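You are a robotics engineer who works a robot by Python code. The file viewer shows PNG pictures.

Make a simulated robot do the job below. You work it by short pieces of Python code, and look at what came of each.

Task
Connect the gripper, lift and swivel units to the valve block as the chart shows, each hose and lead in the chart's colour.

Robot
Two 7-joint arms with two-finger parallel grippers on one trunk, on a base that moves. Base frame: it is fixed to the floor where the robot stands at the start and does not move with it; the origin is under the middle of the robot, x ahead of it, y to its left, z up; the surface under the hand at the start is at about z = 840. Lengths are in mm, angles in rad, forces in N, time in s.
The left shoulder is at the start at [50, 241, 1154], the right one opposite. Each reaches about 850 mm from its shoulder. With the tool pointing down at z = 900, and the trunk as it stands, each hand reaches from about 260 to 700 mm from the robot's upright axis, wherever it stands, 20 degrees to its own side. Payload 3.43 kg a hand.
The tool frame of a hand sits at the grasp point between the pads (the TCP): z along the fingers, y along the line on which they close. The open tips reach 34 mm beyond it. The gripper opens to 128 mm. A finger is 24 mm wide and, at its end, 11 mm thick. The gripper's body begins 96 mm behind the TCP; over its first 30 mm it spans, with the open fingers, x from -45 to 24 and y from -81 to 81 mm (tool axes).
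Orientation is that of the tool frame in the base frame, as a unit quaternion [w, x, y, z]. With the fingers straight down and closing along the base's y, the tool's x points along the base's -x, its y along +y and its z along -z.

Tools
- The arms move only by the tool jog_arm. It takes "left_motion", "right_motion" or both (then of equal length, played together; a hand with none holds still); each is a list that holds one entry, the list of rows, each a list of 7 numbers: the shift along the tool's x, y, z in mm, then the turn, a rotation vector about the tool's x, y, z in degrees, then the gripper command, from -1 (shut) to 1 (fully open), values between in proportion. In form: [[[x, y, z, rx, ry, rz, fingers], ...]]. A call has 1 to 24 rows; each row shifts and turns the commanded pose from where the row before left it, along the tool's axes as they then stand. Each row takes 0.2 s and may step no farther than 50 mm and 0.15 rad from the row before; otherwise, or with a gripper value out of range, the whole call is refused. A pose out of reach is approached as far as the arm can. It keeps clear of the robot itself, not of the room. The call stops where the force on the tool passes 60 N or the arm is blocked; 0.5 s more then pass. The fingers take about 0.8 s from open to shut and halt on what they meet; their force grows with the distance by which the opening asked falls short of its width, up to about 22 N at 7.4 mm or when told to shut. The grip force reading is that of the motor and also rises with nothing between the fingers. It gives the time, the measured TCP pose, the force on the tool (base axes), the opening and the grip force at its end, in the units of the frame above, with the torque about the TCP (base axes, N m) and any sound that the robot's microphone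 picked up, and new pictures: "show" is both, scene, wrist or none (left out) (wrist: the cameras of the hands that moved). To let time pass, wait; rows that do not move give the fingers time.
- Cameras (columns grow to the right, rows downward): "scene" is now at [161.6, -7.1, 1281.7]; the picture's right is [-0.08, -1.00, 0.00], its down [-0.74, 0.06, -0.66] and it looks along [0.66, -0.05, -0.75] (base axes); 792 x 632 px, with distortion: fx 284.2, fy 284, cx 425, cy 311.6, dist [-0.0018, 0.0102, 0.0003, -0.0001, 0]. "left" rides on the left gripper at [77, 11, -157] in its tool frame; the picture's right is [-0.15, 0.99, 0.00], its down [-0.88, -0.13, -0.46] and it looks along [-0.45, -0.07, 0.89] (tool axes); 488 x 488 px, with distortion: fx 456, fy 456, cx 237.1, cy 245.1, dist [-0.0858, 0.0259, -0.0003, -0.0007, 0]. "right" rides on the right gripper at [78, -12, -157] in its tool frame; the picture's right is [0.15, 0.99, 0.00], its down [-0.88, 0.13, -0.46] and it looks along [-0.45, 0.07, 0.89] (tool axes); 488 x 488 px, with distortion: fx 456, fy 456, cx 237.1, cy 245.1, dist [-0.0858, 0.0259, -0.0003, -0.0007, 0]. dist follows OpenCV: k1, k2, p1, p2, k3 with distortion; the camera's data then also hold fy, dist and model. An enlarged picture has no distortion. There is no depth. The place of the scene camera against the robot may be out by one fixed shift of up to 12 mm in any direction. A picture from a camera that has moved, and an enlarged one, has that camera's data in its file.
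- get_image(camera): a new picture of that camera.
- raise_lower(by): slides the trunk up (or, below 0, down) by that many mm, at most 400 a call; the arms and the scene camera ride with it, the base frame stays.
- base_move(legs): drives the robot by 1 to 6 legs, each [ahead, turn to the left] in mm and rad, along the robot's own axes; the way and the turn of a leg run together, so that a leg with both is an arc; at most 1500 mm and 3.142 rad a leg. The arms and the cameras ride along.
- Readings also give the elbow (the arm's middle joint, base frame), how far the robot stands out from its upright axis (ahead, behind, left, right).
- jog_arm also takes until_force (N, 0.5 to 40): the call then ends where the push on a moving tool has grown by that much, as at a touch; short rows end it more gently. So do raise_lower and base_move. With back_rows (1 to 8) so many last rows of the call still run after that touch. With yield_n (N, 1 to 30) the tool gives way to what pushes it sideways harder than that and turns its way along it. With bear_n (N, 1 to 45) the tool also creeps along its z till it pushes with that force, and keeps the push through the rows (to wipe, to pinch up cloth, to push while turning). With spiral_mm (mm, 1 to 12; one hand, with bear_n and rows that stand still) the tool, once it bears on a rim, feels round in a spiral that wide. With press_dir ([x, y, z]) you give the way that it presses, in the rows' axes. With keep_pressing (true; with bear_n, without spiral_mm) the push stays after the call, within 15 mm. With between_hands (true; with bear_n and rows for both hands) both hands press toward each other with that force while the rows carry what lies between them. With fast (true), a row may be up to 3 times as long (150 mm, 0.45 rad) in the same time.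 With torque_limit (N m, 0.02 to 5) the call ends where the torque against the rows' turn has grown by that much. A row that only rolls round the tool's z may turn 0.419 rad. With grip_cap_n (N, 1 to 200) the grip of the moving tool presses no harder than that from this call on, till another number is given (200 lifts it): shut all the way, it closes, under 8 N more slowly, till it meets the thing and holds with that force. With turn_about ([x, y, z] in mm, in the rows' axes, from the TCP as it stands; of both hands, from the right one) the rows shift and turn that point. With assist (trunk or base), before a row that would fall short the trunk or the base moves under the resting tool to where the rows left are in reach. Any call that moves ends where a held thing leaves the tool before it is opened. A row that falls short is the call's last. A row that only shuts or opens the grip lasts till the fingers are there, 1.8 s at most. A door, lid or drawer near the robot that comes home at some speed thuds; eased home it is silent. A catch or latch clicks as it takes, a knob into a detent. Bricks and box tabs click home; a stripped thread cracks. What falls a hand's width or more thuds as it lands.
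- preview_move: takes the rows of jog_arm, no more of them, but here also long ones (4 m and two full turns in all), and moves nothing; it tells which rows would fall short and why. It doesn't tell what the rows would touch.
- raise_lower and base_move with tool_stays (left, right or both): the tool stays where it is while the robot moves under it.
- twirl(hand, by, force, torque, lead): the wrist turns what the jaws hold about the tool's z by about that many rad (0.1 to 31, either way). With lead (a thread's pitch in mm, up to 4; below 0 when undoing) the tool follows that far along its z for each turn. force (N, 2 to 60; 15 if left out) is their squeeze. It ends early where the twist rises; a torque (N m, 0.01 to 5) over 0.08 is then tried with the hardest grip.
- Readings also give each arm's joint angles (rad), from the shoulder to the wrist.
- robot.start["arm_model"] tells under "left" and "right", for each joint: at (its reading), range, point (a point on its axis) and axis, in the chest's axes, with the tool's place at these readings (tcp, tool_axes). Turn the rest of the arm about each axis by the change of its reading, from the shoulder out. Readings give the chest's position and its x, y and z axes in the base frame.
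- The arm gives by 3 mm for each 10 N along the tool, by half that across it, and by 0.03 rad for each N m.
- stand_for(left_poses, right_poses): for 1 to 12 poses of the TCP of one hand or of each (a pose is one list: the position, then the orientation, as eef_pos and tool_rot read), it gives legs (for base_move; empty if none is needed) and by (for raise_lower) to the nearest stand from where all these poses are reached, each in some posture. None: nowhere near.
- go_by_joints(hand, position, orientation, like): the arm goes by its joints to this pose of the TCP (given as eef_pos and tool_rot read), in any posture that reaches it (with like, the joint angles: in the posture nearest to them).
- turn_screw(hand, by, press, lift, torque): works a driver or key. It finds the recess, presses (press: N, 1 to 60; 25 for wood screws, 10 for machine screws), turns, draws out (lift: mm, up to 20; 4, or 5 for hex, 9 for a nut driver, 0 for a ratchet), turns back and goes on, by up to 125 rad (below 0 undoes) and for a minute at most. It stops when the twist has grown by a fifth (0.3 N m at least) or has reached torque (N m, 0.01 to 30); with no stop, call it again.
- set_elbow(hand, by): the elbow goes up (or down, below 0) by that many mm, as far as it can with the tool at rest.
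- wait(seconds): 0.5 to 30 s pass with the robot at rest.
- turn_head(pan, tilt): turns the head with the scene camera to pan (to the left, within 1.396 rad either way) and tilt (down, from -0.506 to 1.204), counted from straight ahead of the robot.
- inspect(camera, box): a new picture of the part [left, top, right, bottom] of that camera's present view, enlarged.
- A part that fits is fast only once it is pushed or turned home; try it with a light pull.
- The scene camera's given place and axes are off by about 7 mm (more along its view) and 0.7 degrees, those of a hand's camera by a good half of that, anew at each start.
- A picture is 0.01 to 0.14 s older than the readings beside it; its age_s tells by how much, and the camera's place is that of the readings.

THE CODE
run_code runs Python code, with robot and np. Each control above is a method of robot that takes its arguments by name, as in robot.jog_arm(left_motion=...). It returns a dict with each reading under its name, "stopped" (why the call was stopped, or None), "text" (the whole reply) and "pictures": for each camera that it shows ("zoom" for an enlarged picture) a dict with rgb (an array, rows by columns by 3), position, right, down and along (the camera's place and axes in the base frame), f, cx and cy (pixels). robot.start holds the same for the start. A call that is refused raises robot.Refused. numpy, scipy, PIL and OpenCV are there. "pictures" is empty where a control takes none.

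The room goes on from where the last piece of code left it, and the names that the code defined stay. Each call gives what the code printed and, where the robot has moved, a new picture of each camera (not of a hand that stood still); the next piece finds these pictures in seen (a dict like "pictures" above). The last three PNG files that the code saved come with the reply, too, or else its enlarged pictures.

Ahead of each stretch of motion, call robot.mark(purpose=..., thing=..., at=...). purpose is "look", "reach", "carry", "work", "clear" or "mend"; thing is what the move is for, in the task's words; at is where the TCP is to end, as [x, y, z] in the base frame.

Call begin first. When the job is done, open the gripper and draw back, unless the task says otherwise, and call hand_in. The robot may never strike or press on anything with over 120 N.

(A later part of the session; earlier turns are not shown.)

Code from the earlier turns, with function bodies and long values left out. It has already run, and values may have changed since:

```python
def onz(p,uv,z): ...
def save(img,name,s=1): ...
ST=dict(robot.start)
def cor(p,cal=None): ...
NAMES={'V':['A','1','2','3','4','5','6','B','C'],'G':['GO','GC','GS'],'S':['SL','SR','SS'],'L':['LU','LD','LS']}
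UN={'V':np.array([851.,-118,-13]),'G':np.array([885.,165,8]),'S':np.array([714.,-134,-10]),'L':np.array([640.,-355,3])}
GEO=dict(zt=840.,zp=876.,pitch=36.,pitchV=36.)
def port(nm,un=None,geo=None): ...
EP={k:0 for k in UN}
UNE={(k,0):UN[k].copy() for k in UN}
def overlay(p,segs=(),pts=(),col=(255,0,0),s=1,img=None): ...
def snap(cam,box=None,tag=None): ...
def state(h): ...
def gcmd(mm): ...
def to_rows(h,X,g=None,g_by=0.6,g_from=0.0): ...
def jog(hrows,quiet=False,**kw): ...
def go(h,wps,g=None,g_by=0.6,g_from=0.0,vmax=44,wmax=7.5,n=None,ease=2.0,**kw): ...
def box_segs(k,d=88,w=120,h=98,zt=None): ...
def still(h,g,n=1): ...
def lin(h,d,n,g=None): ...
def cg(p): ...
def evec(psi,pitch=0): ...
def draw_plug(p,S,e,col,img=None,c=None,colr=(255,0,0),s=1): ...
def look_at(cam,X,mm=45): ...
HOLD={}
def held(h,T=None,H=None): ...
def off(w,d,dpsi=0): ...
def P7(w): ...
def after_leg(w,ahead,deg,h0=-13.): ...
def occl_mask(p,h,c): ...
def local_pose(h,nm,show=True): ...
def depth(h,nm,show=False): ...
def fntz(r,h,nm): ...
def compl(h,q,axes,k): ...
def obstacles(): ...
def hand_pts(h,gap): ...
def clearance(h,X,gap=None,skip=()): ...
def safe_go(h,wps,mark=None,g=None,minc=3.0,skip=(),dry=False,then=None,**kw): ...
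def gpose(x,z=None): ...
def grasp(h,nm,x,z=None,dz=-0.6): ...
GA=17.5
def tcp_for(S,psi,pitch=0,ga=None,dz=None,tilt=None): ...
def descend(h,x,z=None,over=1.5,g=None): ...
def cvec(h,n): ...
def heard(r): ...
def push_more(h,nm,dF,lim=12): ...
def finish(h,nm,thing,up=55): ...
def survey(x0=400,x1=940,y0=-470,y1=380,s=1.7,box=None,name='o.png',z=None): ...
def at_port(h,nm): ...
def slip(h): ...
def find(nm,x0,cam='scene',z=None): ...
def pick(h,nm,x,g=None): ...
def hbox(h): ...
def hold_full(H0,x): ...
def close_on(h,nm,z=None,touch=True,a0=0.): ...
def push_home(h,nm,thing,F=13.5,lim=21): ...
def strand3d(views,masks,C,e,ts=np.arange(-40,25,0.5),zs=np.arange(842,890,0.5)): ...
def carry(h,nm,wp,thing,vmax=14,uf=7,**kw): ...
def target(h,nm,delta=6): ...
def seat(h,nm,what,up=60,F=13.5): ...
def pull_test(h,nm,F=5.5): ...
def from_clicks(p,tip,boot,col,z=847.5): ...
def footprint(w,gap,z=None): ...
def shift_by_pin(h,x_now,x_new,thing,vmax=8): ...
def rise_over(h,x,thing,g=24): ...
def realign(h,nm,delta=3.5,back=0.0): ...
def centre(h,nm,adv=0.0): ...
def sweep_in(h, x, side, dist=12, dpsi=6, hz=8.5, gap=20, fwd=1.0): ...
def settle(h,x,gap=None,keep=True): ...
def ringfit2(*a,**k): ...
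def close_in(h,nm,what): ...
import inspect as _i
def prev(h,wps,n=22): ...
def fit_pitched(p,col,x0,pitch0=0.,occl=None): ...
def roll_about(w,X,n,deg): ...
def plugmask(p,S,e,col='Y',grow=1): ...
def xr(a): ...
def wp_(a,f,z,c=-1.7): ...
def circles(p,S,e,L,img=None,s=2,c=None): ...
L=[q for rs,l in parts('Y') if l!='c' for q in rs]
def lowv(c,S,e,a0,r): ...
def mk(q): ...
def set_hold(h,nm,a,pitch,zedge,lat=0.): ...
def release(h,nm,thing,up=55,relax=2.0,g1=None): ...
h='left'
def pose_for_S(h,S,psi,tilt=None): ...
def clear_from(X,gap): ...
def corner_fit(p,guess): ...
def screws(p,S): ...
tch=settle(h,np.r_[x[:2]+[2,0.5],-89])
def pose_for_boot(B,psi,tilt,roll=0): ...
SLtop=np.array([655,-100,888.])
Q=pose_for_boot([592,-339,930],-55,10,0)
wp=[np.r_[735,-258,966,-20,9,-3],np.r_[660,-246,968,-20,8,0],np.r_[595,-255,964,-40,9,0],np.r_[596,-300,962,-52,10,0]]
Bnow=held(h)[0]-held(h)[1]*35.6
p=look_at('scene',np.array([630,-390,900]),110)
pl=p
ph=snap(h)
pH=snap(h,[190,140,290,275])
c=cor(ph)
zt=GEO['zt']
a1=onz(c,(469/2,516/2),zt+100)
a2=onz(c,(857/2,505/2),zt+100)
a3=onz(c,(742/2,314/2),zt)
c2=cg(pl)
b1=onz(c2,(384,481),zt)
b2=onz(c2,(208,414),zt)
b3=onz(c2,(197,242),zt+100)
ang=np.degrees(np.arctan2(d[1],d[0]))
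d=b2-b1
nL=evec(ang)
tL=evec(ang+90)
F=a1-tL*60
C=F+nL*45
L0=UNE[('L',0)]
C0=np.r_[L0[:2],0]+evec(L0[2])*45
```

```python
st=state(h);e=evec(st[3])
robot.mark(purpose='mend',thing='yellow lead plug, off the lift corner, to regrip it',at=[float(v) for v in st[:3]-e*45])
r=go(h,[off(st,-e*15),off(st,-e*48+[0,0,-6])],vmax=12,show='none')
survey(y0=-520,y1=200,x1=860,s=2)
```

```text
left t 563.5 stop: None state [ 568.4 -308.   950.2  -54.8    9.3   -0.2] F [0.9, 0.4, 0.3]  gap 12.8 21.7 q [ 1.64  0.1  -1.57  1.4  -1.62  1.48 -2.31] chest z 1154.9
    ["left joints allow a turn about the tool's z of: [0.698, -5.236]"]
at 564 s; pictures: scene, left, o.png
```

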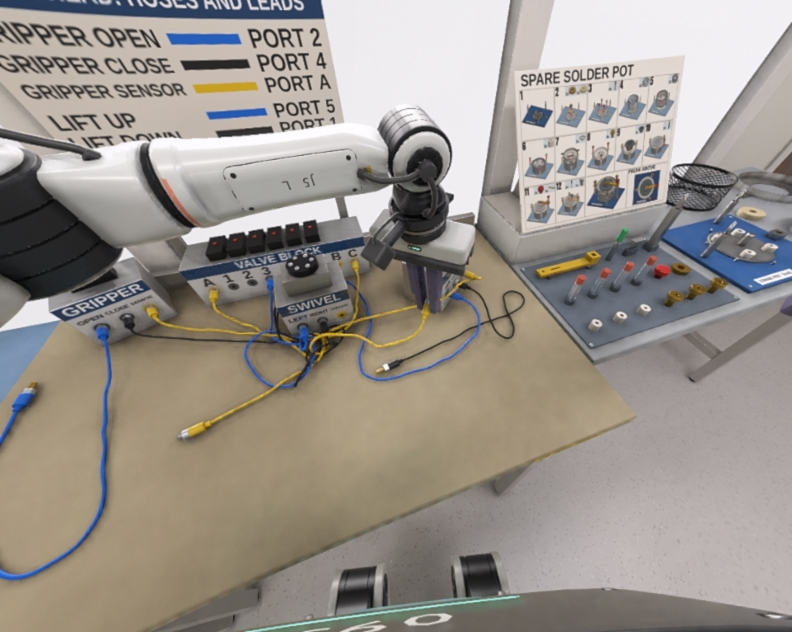

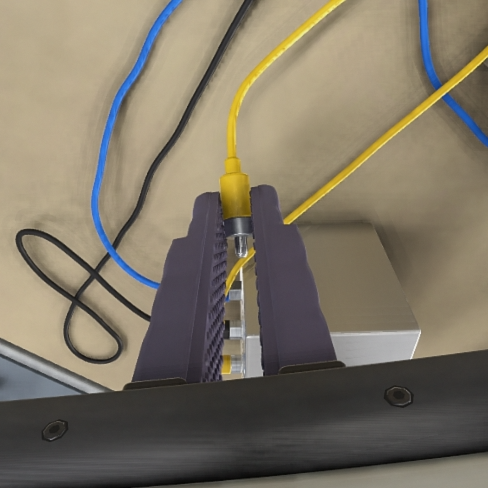

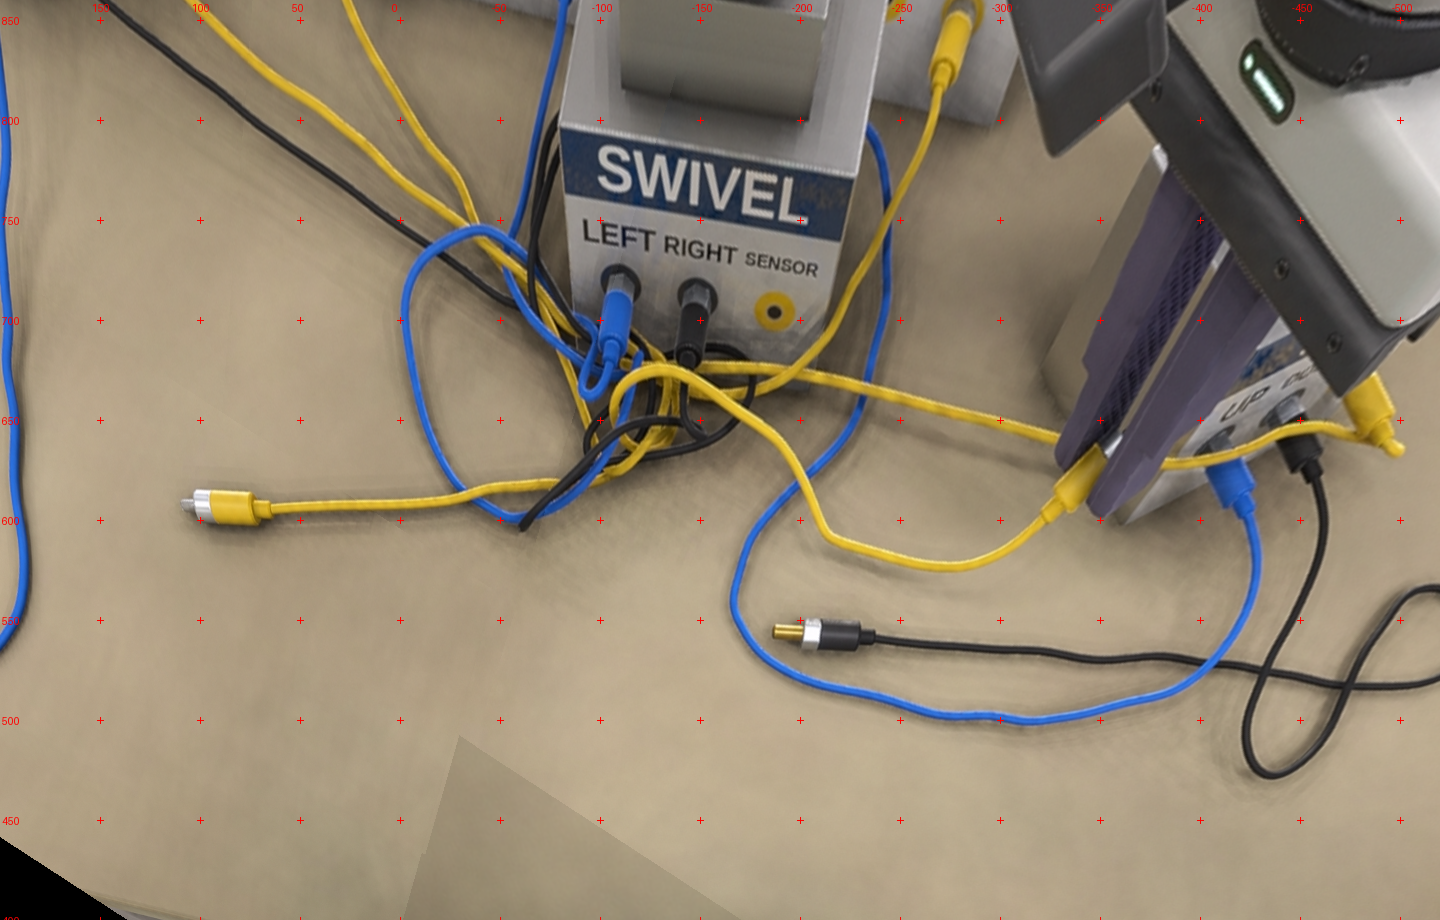

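```python
G=gpose(np.r_[np.array([578,-298])+evec(-57)[:2]*GA,-57]);print(G.round(1))
robot.mark(purpose='mend',thing='yellow lead plug, levelled on the bench and regripped',at=[float(v) for v in G[:3]])
r=go(h,[off(G,[0,0,45]),off(G,[0,0,23])],vmax=14,show='none',until_force=8)
X=np.array([off(G,[0,0,z]) for z in(20,17,14,11,8,6,5)])
rows=to_rows(h,X)
for r_ in rows: r_[6]=gcmd(11)
r=jog({h:rows+still(h,18,3)},show='none',until_force=12)
x,im=find('Y2b',np.r_[np.array([578,-298])+evec(-57)[:2]*14,-57],'left')
ph=look_at('left',np.array([580,-300,848.]),40)
save(np.concatenate([ph['rgb'],draw_plug(ph,np.r_[x[:2],847.5],evec(x[2]),'Y')],1),'z.png')
p=look_at('scene',np.array([580,-300,850]),40);save(p['rgb'],'s.png')
```

```text
[ 575.8 -294.6  875.9  -57.     8.     0. ]
left t 566.4 stop: None state [ 575.4 -294.4  898.3  -56.8    8.3   -0.1] F [0.1, -0.8, 0.1]  gap 12.8 22.2 q [ 1.56  0.14 -1.63  1.42 -1.68  1.41 -2.35] chest z 1154.9
    ["left joints allow a turn about the tool's z of: [0.524, -5.411]"]
left t 569.1 stop: None state [ 578.6 -294.7  882.8  -57.4    8.     0.4] F [-0.2, 0.1, 0.6] [-0.06, 0.13, 0.14] gap 18.2 0.0 q [ 1.53  0.13 -1.65  1.4  -1.7   1.39 -2.36] chest z 1154.9
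    ["left joints allow a turn about the tool's z of: [0.524, -5.411]"]
Y2b left [ 587.7 -316.5  -73. ] -311
at 569 s; pictures: scene, left, z.png, s.png
```

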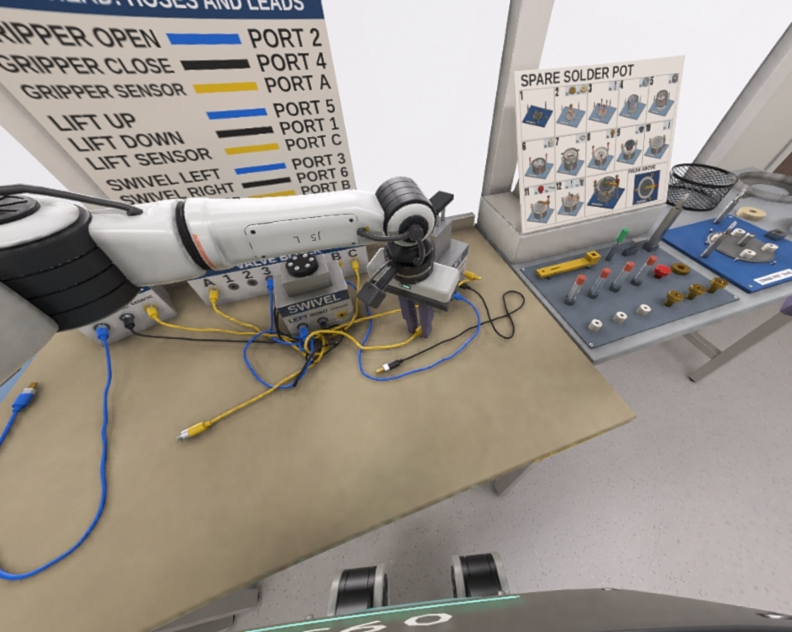

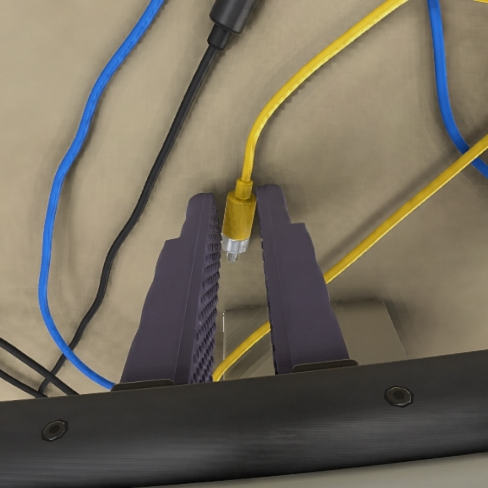

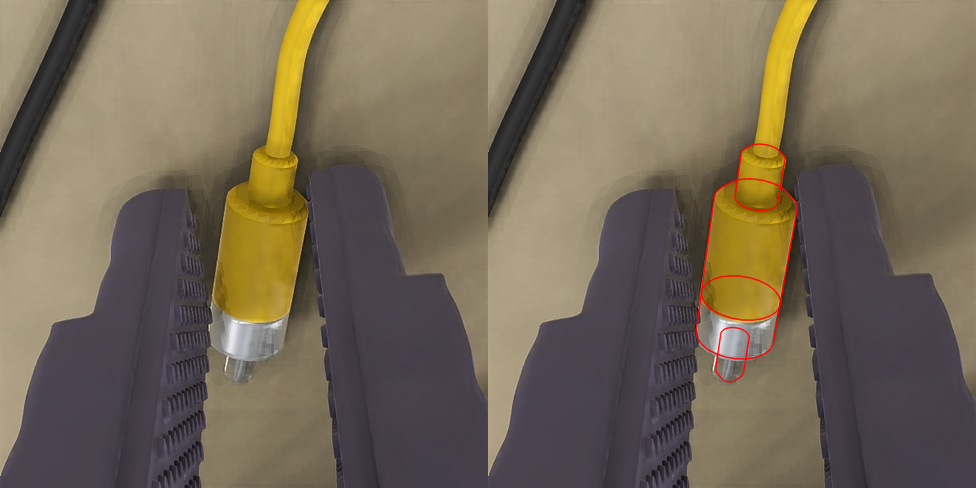

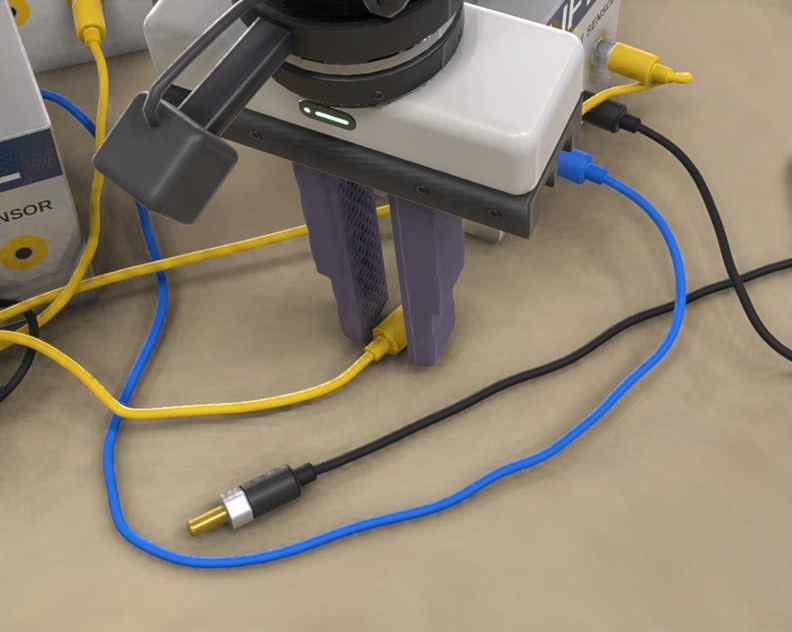

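```python
ctr=x[:2]-14*evec(x[2])[:2];x2=np.r_[ctr+13.5*evec(-68)[:2],-68]
tch=settle(h,x2,keep=False)
im2=close_on(h,'Y2b',touch=tch);print(ST['left_finger_gap'])
pH=HOLD[h]['ref'];save(circles(pH,*held(h,pH['T']),L,c=cor(pH)),'z.png')
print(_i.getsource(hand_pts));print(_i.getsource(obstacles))
```

```text
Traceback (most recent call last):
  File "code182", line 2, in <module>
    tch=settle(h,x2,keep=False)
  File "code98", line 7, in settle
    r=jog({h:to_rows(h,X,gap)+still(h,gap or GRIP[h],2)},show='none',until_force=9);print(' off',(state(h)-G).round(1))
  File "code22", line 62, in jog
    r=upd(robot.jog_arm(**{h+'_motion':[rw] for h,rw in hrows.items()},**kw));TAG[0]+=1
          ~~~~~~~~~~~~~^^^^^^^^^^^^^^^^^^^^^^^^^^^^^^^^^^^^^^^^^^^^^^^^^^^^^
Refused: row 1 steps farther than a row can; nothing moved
at 569 s; pictures: scene
```

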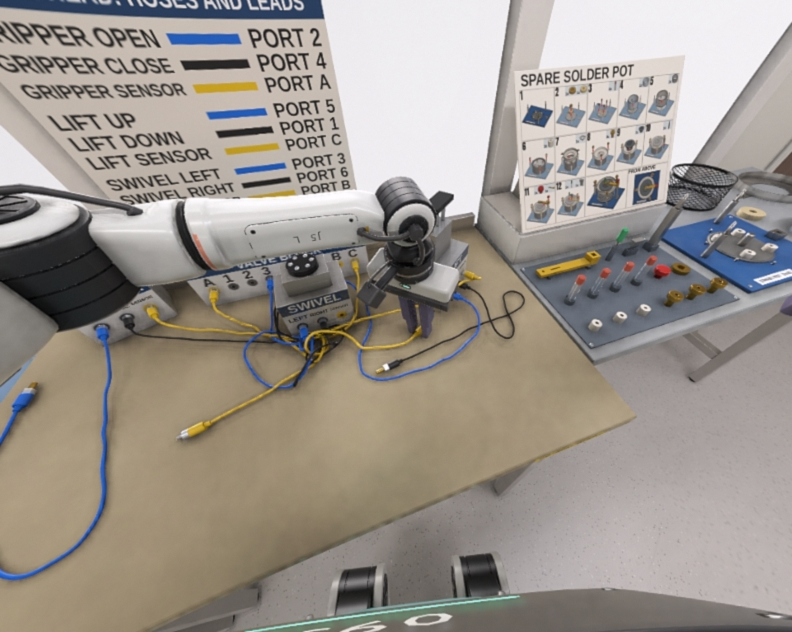

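```python
x2=np.r_[ctr+13.5*evec(-64.5)[:2],-64.5]
tch=settle(h,x2,keep=False)
im2=close_on(h,'Y2b',touch=tch);print(ST['left_finger_gap'])
pH=HOLD[h]['ref'];save(circles(pH,*held(h,pH['T']),L,c=cor(pH)),'z.png')
```

```text
left t 570.4 stop: None state [ 577.9 -295.9  875.6  -64.3    7.9   -0.2] F [0.5, 0.5, 4.1] [0.19, -0.2, 3.49] gap 18.2 0.0 q [ 1.52  0.14 -1.65  1.39 -1.69  1.36 -2.51] chest z 1155.0
    ["left joints allow a turn about the tool's z of: [0.349, -5.585]"]
 off [-2.2  0.  -0.3  0.2 -0.1 -0.2]
left t 571.2 stop: None state [ 579.7 -296.3  875.1  -64.4    8.1   -0.1] F [1.0, -0.6, 4.3] [0.21, 0.0, 4.08] gap 12.2 21.7 q [ 1.52  0.14 -1.65  1.39 -1.69  1.36 -2.51] chest z 1154.9
    ["left joints allow a turn about the tool's z of: [0.349, -5.585]"]
hold S [-20.   -0.   31.6] x [ 2.68 -0.04  0.  ]
12.2
at 571 s; pictures: scene, left, z.png
```

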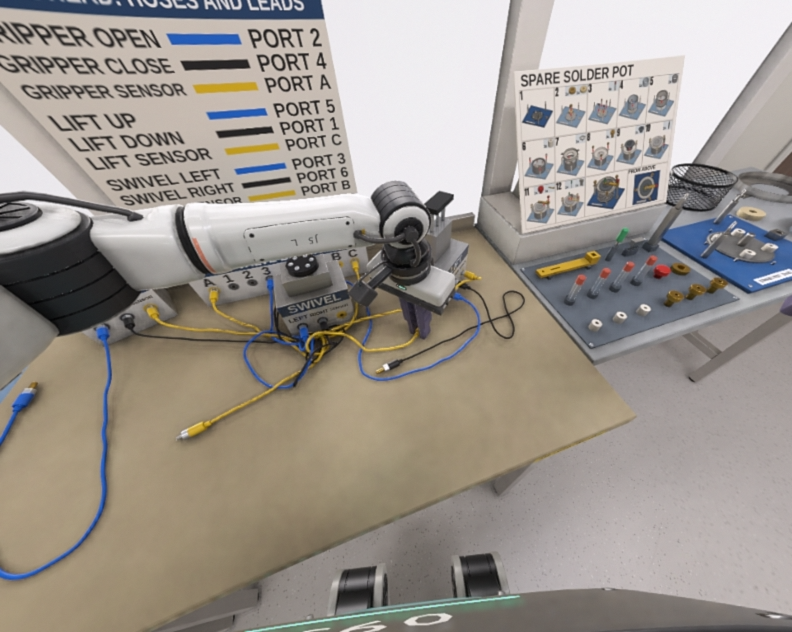

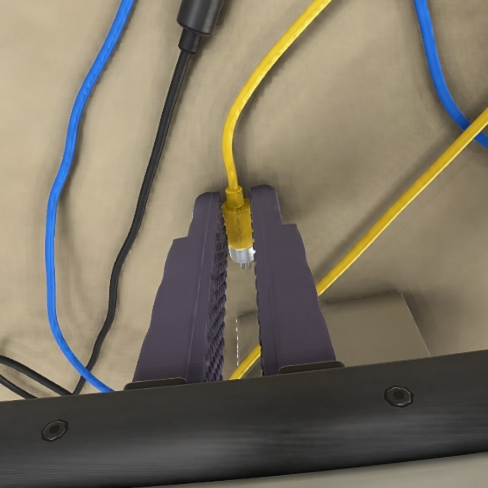

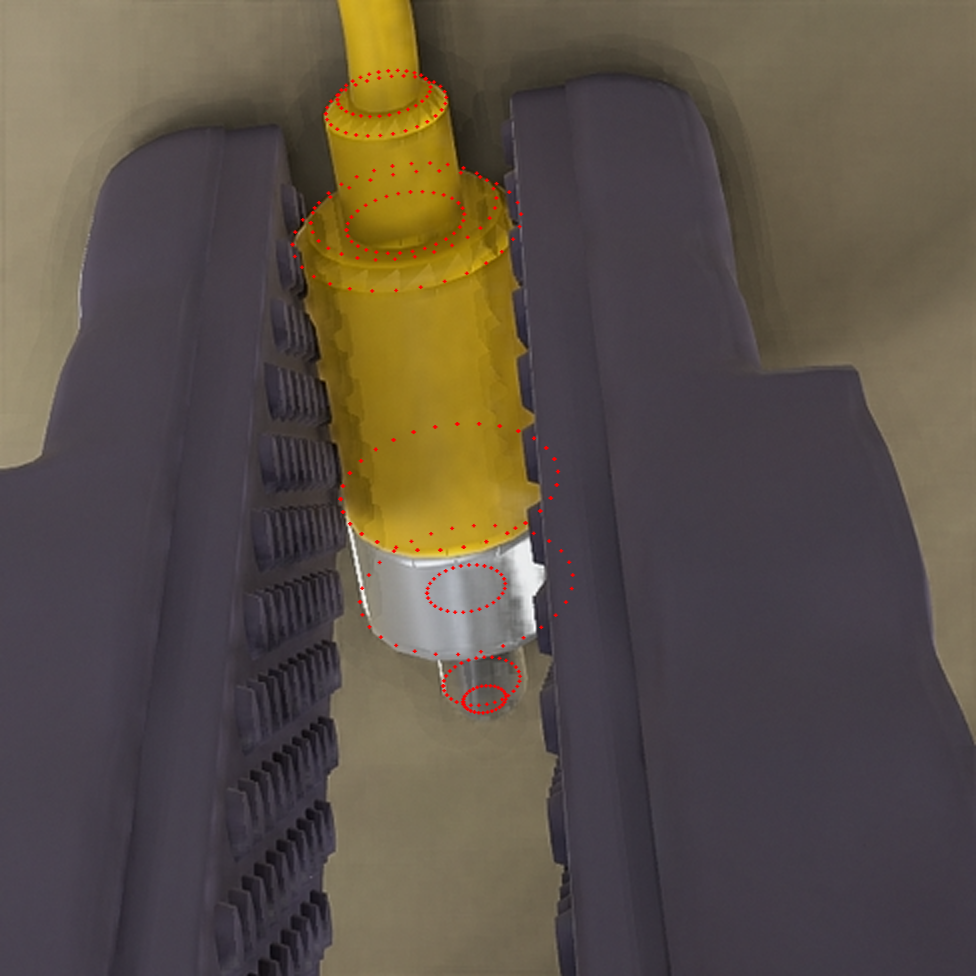

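```python
T,n,st=target(h,'B');T[2]-=0.4*max(0,ST[h+'_force'][2])-0.6;t=np.array([-n[1],n[0],0]);print(T.round(1))
wp=[off(st,[-3,8,40],3),np.r_[600,-268,928,-35,8,0],np.r_[680,-266,928,-14,8,0],off(T,-n*14-t*36+[0,0,20]),off(T,-n*1-t*27+[0,0,20]),off(T,-t*5+[0,0,19])]
r=safe_go(h,wp,('carry','yellow lead plug to port B',T),vmax=10,until_force=10,minc=5)
print(slip(h)[1])
p=look_at('scene',np.array([670,-170,870]),90);save(p['rgb'],'s.png')
```

```text
[ 780.3 -224.   908.9  -13.8    8.1    0. ]
28 rows; every row is in reach ; clearance {'V': (6.0, 28), 'plugC': (7.4, 23), 'S': (8.1, 25), 'plug6': (18.0, 28), 'Sup': (25.6, 28), 'Lup': (26.0, 16), 'Sdisc': (29.1, 28)}
left t 580.9 stop: None state [ 759.4 -254.2  928.2  -13.8    7.6    0.1] F [0.0, -0.3, 1.0]  gap 12.2 21.6 q [ 1.6   0.11 -1.61  0.79 -1.64  1.48 -2.21] chest z 1154.9
    ["left joints allow a turn about the tool's z of: [0.698, -5.236]"]
left t 582.7 stop: None state [ 776.6 -226.9  926.9  -13.9    8.4   -0. ] F [-3.6, 0.0, -0.3]  gap 12.2 22.4 q [ 1.6   0.2  -1.61  0.86 -1.65  1.47 -2.22] chest z 1154.9
    ["left joints allow a turn about the tool's z of: [0.698, -5.236]"]
[(-1.33, -0.22, 0.46), (0.44, -0.11, 0.81)]
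at 583 s; pictures: scene, left, s.png
```

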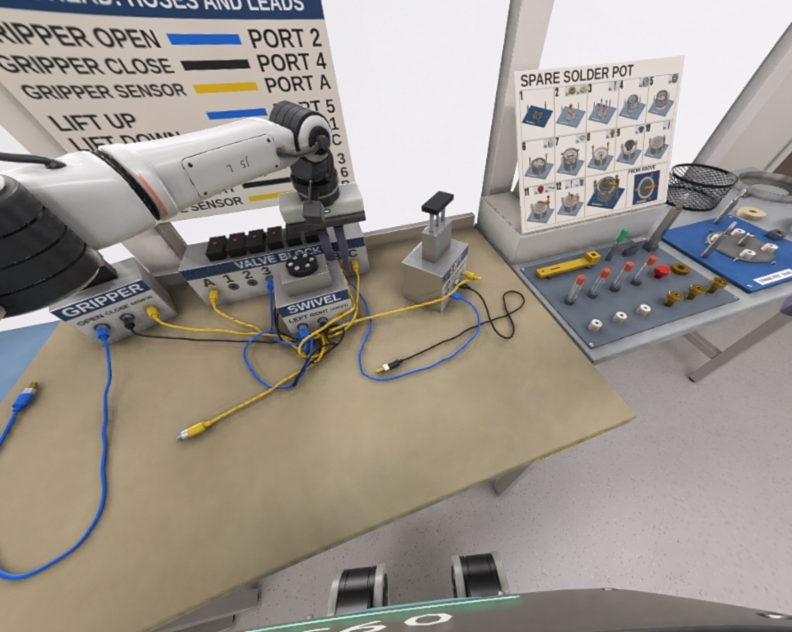

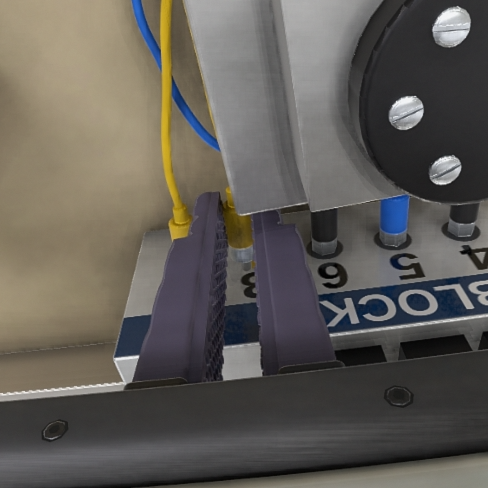

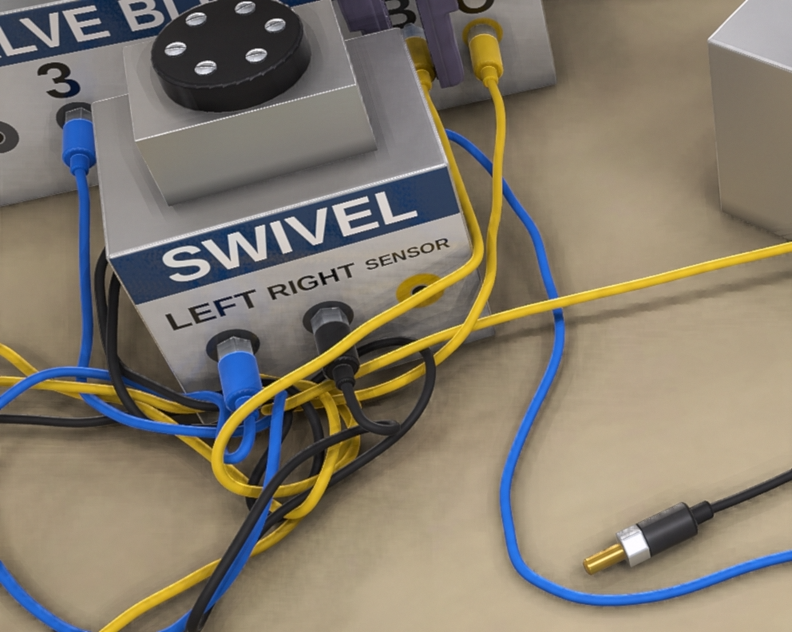

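```python
st=state(h)
wp=[off(st,-t*22-n*1+[0,0,3]),off(st,-t*34-n*22+[0,0,4]),np.r_[670,-264,932,-18,8,0],np.r_[580,-272,926,-55,8,0],np.r_[520,-305,914,-80,8,-3]]
Q=np.r_[470,-372,910,-85,8,-6]
r=safe_go(h,wp,('mend','yellow lead, drawn straight to take out a kink',Q),vmax=14,until_force=9,minc=5,then=Q)
assert not r['stopped']
r=safe_go(h,[Q],vmax=6,until_force=7,minc=15)
print(slip(h)[1])
p=look_at('scene',np.array([590,-210,860]),130);save(p['rgb'],'s.png')
```

```text
21 rows; every row is in reach ; clearance {'S': (4.8, 3), 'plugC': (8.4, 1), 'V': (8.9, 1), 'plug6': (18.6, 1), 'Sup': (22.3, 1), 'Sdisc': (26.5, 1), 'Lup': (28.9, 9)}
Traceback (most recent call last):
  File "code185", line 4, in <module>
    r=safe_go(h,wp,('mend','yellow lead, drawn straight to take out a kink',Q),vmax=14,until_force=9,minc=5,then=Q)
  File "code50", line 37, in safe_go
    if 'every row' not in t or (cl and min(v[0] for v in cl.values())<minc): raise RuntimeError('path not clear')
                                                                             ^^^^^^^^^^^^^^^^^^^^^^^^^^^^^^^^^^^^
RuntimeError: path not clear
at 583 s; pictures: scene
```

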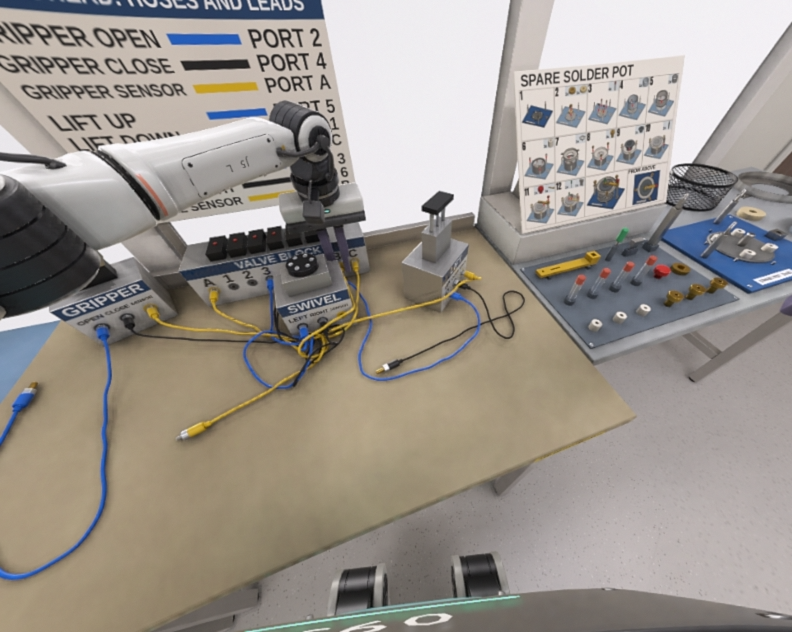

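```python
wp=[off(st,-t*26-n*1+[0,0,3]),off(st,-t*43-n*10+[0,0,4]),np.r_[720,-270,932,-16,8,0],np.r_[660,-266,932,-22,8,0],np.r_[580,-272,926,-55,8,0],np.r_[520,-305,914,-80,8,-3]]
r=safe_go(h,wp,('mend','yellow lead, drawn straight to take out a kink',Q),vmax=14,until_force=9,minc=7,then=Q)
assert not r['stopped']
r=safe_go(h,[Q],vmax=6,until_force=7,minc=15)
print(slip(h)[1])
p=look_at('scene',np.array([590,-210,860]),130);save(p['rgb'],'s.png')
```

```text
22 rows; every row is in reach ; clearance {'S': (7.8, 2), 'plugC': (8.2, 1), 'V': (8.8, 1), 'plug6': (18.6, 1), 'Sup': (22.4, 1), 'Lup': (24.2, 9), 'Sdisc': (26.6, 1), 'L': (29.7, 10)}
left t 594.7 stop: None state [ 521.8 -305.9  914.1  -79.8    7.9   -3. ] F [0.7, 0.2, 0.4]  gap 12.2 21.9 q [ 1.56  0.11 -1.58  1.47 -1.6   1.42 -2.68] chest z 1154.9
    ["left joints allow a turn about the tool's z of: [0.175, -5.585]"]
16 rows; every row is in reach ; clearance {}
left t 598.7 stop: None state [ 470.2 -371.6  910.   -84.9    8.    -6. ] F [2.2, 2.5, 0.3]  gap 12.2 22.0 q [ 1.53 -0.14 -1.56  1.21 -1.57  1.4  -2.78] chest z 1154.9
    ["left joints allow a turn about the tool's z of: [0.175, -5.76]"]
[(0.11, -0.33, 0.92), (-1.0, -0.11, 0.61)]
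at 599 s; pictures: scene, left, s.png
```

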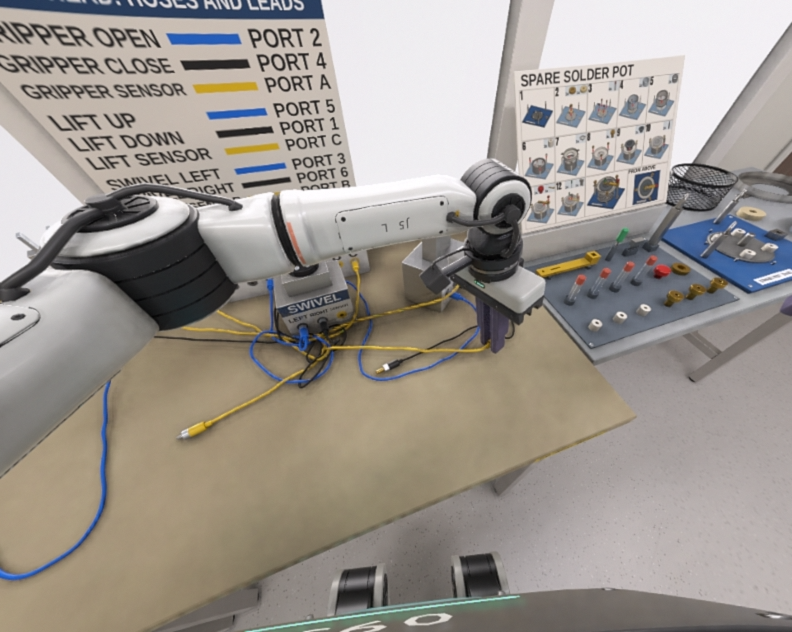

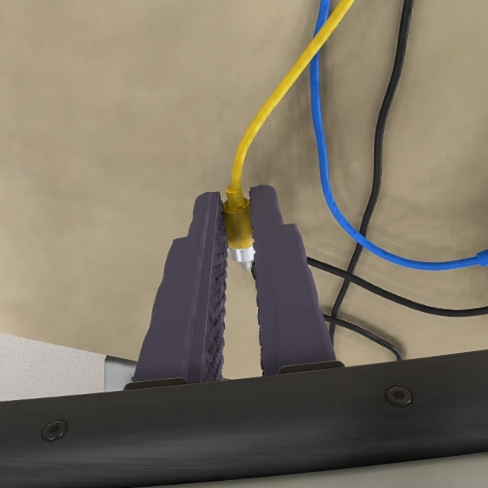

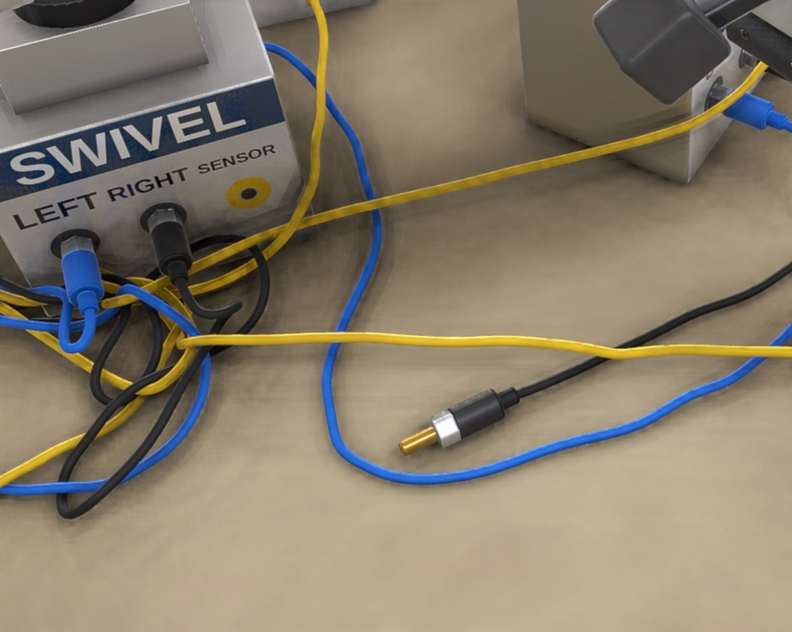

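```python
r=jog({h:lin(h,evec(238)*16,5)+still(h,0,1)},show='none',until_force=5)
T,n,st=target(h,'B')
wp=[np.r_[490,-345,918,-60,8,-3],np.r_[550,-300,926,-22,8,0],np.r_[620,-274,928,-12,8,0],np.r_[690,-270,928,-12,8,0],off(T,-n*16-t*40+[0,0,20])]
r=safe_go(h,wp,('carry','yellow lead plug to port B',T),vmax=14,until_force=11,minc=7)
print(slip(h)[1])
p=look_at('scene',np.array([650,-180,865]),100);save(p['rgb'],'s.png')
```

```text
left t 600.0 stop: None state [ 460.9 -384.1  908.6  -84.9    7.9   -6.1] F [1.7, 3.3, -1.2]  gap 12.2 22.2 q [ 1.53 -0.2  -1.56  1.14 -1.57  1.41 -2.79] chest z 1154.9
    ["left joints allow a turn about the tool's z of: [0.175, -5.76]"]
25 rows; every row is in reach ; clearance {'plugC': (6.9, 24), 'S': (15.6, 25), 'Lup': (20.1, 19), 'V': (22.0, 25), 'L': (26.5, 19)}
Traceback (most recent call last):
  File "code187", line 4, in <module>
    r=safe_go(h,wp,('carry','yellow lead plug to port B',T),vmax=14,until_force=11,minc=7)
  File "code50", line 37, in safe_go
    if 'every row' not in t or (cl and min(v[0] for v in cl.values())<minc): raise RuntimeError('path not clear')
                                                                             ^^^^^^^^^^^^^^^^^^^^^^^^^^^^^^^^^^^^
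RuntimeError: path not clear
at 600 s; pictures: scene, left
```

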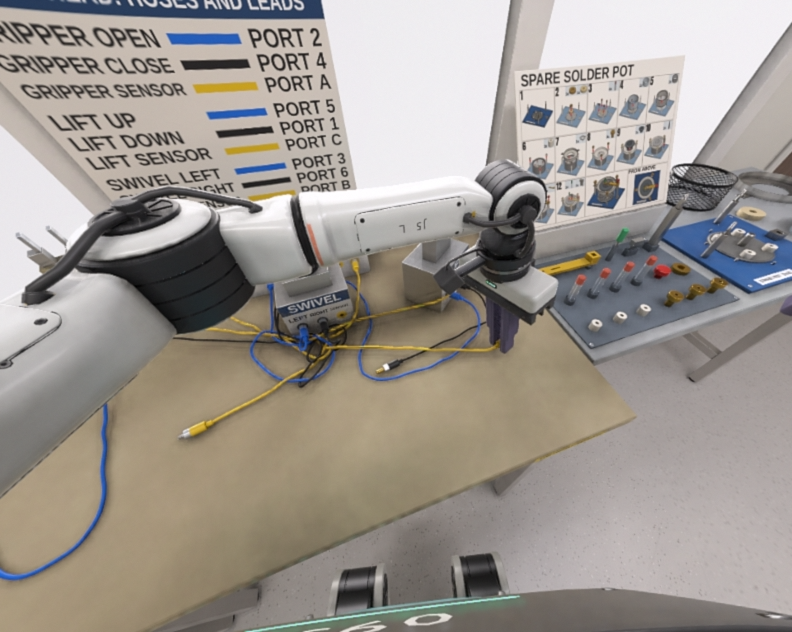

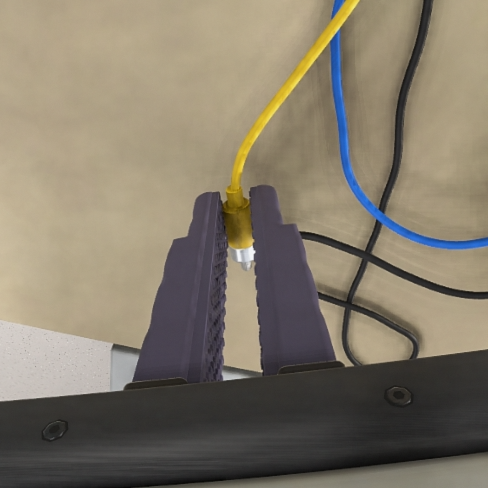

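```python
wp=[np.r_[490,-345,918,-60,8,-3],np.r_[550,-300,926,-22,8,0],np.r_[620,-272,930,-12,8,0],np.r_[690,-266,931,-12,8,0],off(T,-n*14-t*38+[0,0,23])]
r=safe_go(h,wp,('carry','yellow lead plug to port B',T),vmax=15,until_force=11,minc=7)
print(slip(h)[1])
p=look_at('scene',np.array([650,-180,865]),100);save(p['rgb'],'s.png')
```

```text
24 rows; every row is in reach ; clearance {'plugC': (9.9, 23), 'S': (14.6, 24), 'V': (20.0, 24), 'Lup': (23.4, 18)}
left t 614.2 stop: None state [ 757.9 -260.6  932.2  -14.     8.4   -0.2] F [-0.6, 0.0, 0.1]  gap 12.2 22.1 q [ 1.61  0.1  -1.61  0.78 -1.63  1.48 -2.2 ] chest z 1154.9
    ["left joints allow a turn about the tool's z of: [0.698, -5.236]"]
[(-0.22, -0.11, 0.81), (-0.11, 0.33, 0.48)]
at 614 s; pictures: scene, left, s.png
```

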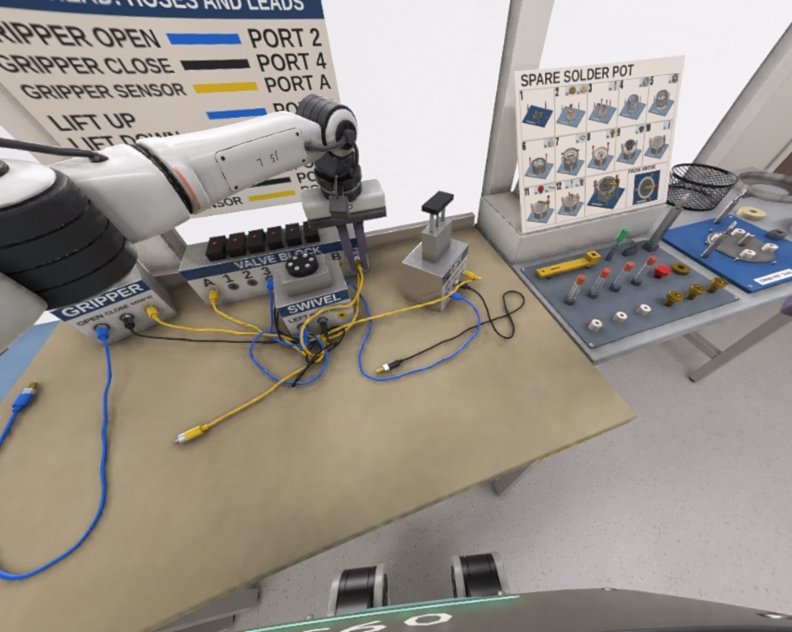

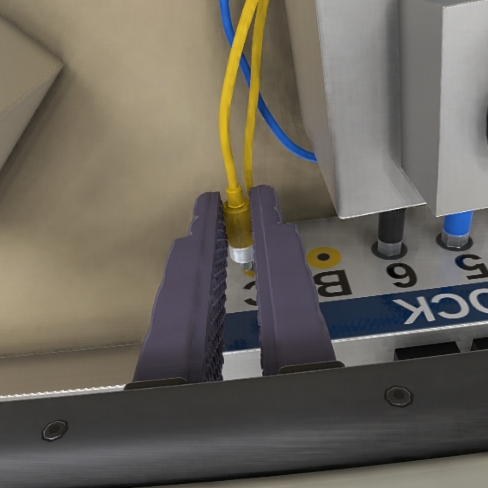

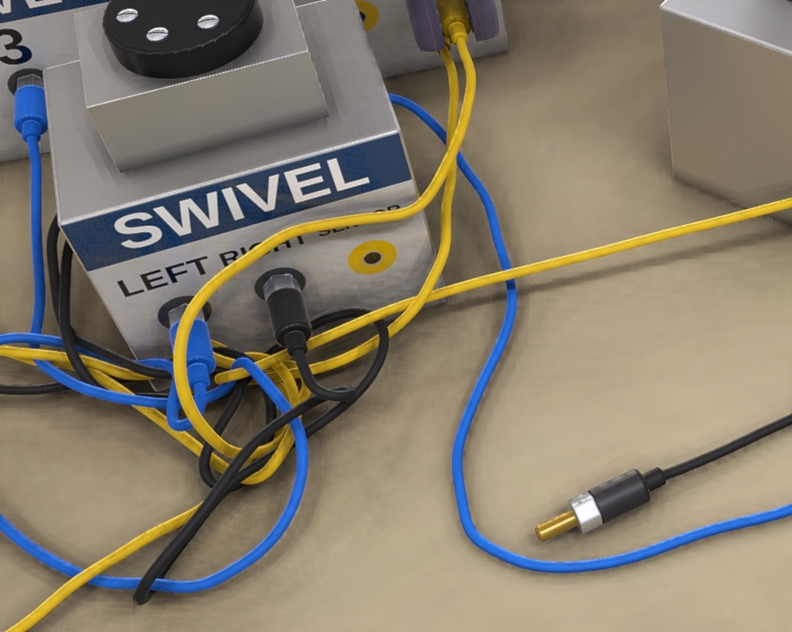

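```python
p=snap('left');save(p['rgb'],'a.png')
q=look_at('scene',[720,-220,870],mm=170);save(q['rgb'],'b.png')
survey()
```

```text
at 614 s; pictures: a.png, b.png, o.png
```

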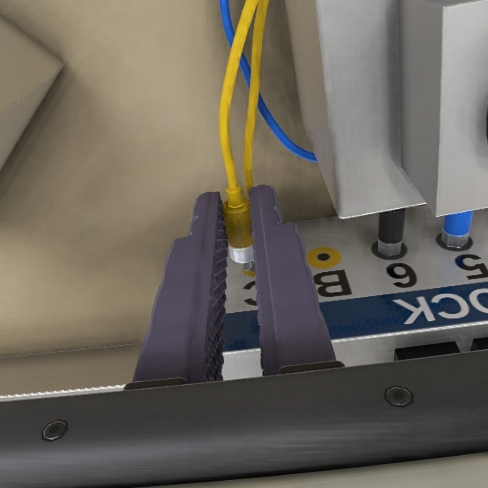

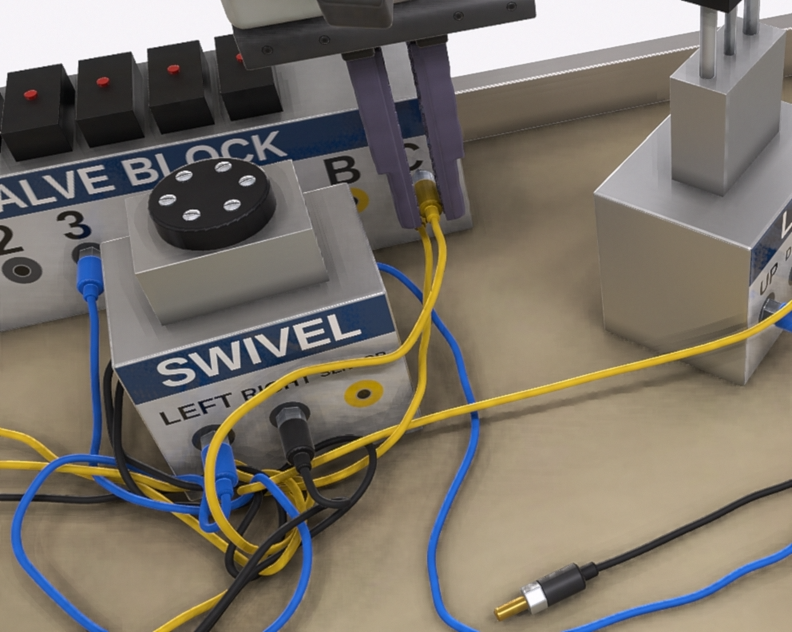

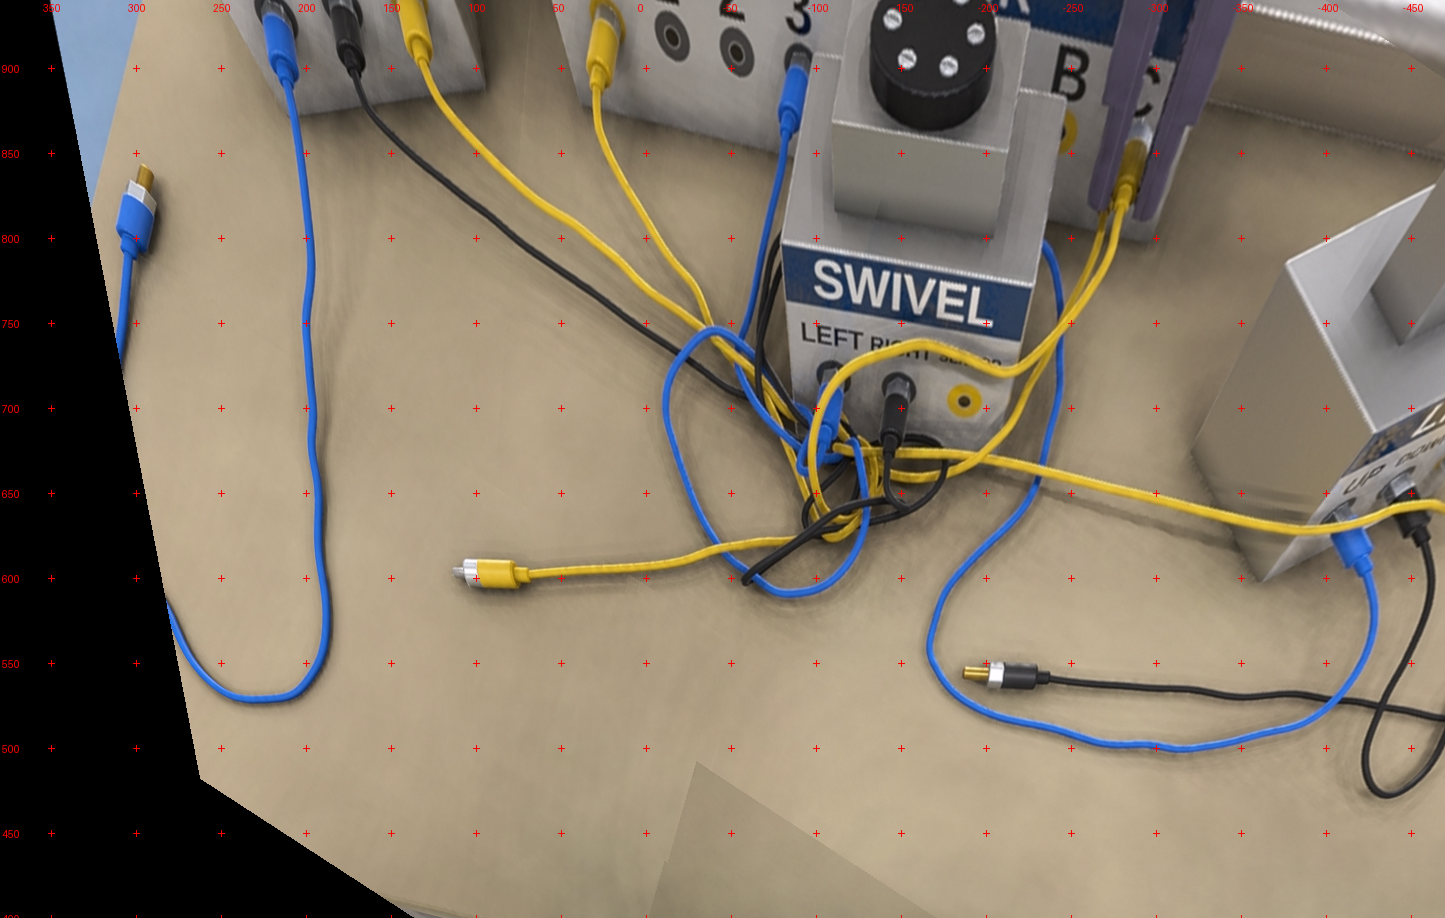

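```python
h='left'
T,n,st=target(h,'B');t=np.array([-n[1],n[0],0])
print(T,st)
for nm,c,A,hs in obstacles(): print(nm,np.round(c,1),np.round(hs,1))
wp=[off(T,-t*14+[0,0,22]-n*2),off(T,-t*4+[0,0,16]),off(T,-t*1+[0,0,5]),T]
X=safe_go(h,wp,dry=True,vmax=6,then=off(T,n*18))
print(np.round(X,1))
```

```text
[ 780.283 -224.026  908.38   -13.824    8.053    0.   ] [ 757.931 -260.594  932.248  -13.973    8.436   -0.23 ]
S [ 722.2 -152.6  890. ] [45. 60. 50.]
G [930.6 161.7 890. ] [45. 60. 50.]
L [ 669.1 -393.9  890. ] [45. 60. 50.]
Sup [ 722.2 -152.6  956. ] [28. 38. 16.]
Sdisc [ 722.2 -152.6  979.5] [26.  26.   7.5]
Lup [ 669.1 -393.9  995. ] [23. 40. 55.]
Gup [ 930.6  161.7 1002.5] [23.  42.  62.5]
V [ 887.8 -139.3  890. ] [ 45. 175.  50.]
Vsol [ 895.3 -102.6  951. ] [ 31.5 107.5  11. ]
chart [ 937.5 -136.1 1245. ] [ 17.5 245.  255. ]
plugLD [ 613.4 -423.3  879. ] [18.  7.  7.]
plugA [861.1  15.5 879. ] [18.  7.  7.]
plugSL [ 667.4 -105.   879. ] [18.  7.  7.]
plugGS [873.7 116.7 879. ] [18.  7.  7.]
plug3 [835.3 -89.3 879. ] [18.  7.  7.]
plugGC [868.3 152.3 879. ] [18.  7.  7.]
plugGO [863.  187.9 879. ] [18.  7.  7.]
plug4 [ 826.7 -124.3  879. ] [18.  7.  7.]
plug6 [ 809.5 -194.2  879. ] [18.  7.  7.]
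plugSR [ 660.4 -140.3  879. ] [18.  7.  7.]
plug5 [ 818.1 -159.2  879. ] [18.  7.  7.]
plugLU [ 596.6 -391.5  879. ] [18.  7.  7.]
plugLS [ 630.2 -455.1  879. ] [18.  7.  7.]
plugC [ 792.3 -264.1  879. ] [18.  7.  7.]
11 rows; every row is in reach ; clearance {'V': (6.0, 11), 'S': (7.0, 4), 'plugC': (7.1, 8), 'plug6': (10.9, 11), 'Sdisc': (16.2, 11), 'Sup': (22.8, 11)}
[[ 759.6 -258.3  932.1  -14.     8.4   -0.2]
 [ 762.9 -253.8  931.6  -13.9    8.3   -0.2]
 [ 766.1 -249.2  931.1  -13.9    8.3   -0.1]
 [ 769.4 -244.6  930.5  -13.9    8.2   -0.1]
 [ 772.5 -240.   929.8  -13.9    8.1   -0. ]
 [ 775.5 -235.4  928.6  -13.8    8.1   -0. ]
 [ 777.9 -230.9  926.2  -13.8    8.1    0. ]
 [ 779.3 -227.6  921.9  -13.8    8.1    0. ]
 [ 779.8 -225.9  916.6  -13.8    8.1    0. ]
 [ 780.1 -224.6  911.1  -13.8    8.1    0. ]
 [ 780.3 -224.   908.4  -13.8    8.1    0. ]]
at 614 s; pictures: scene
```

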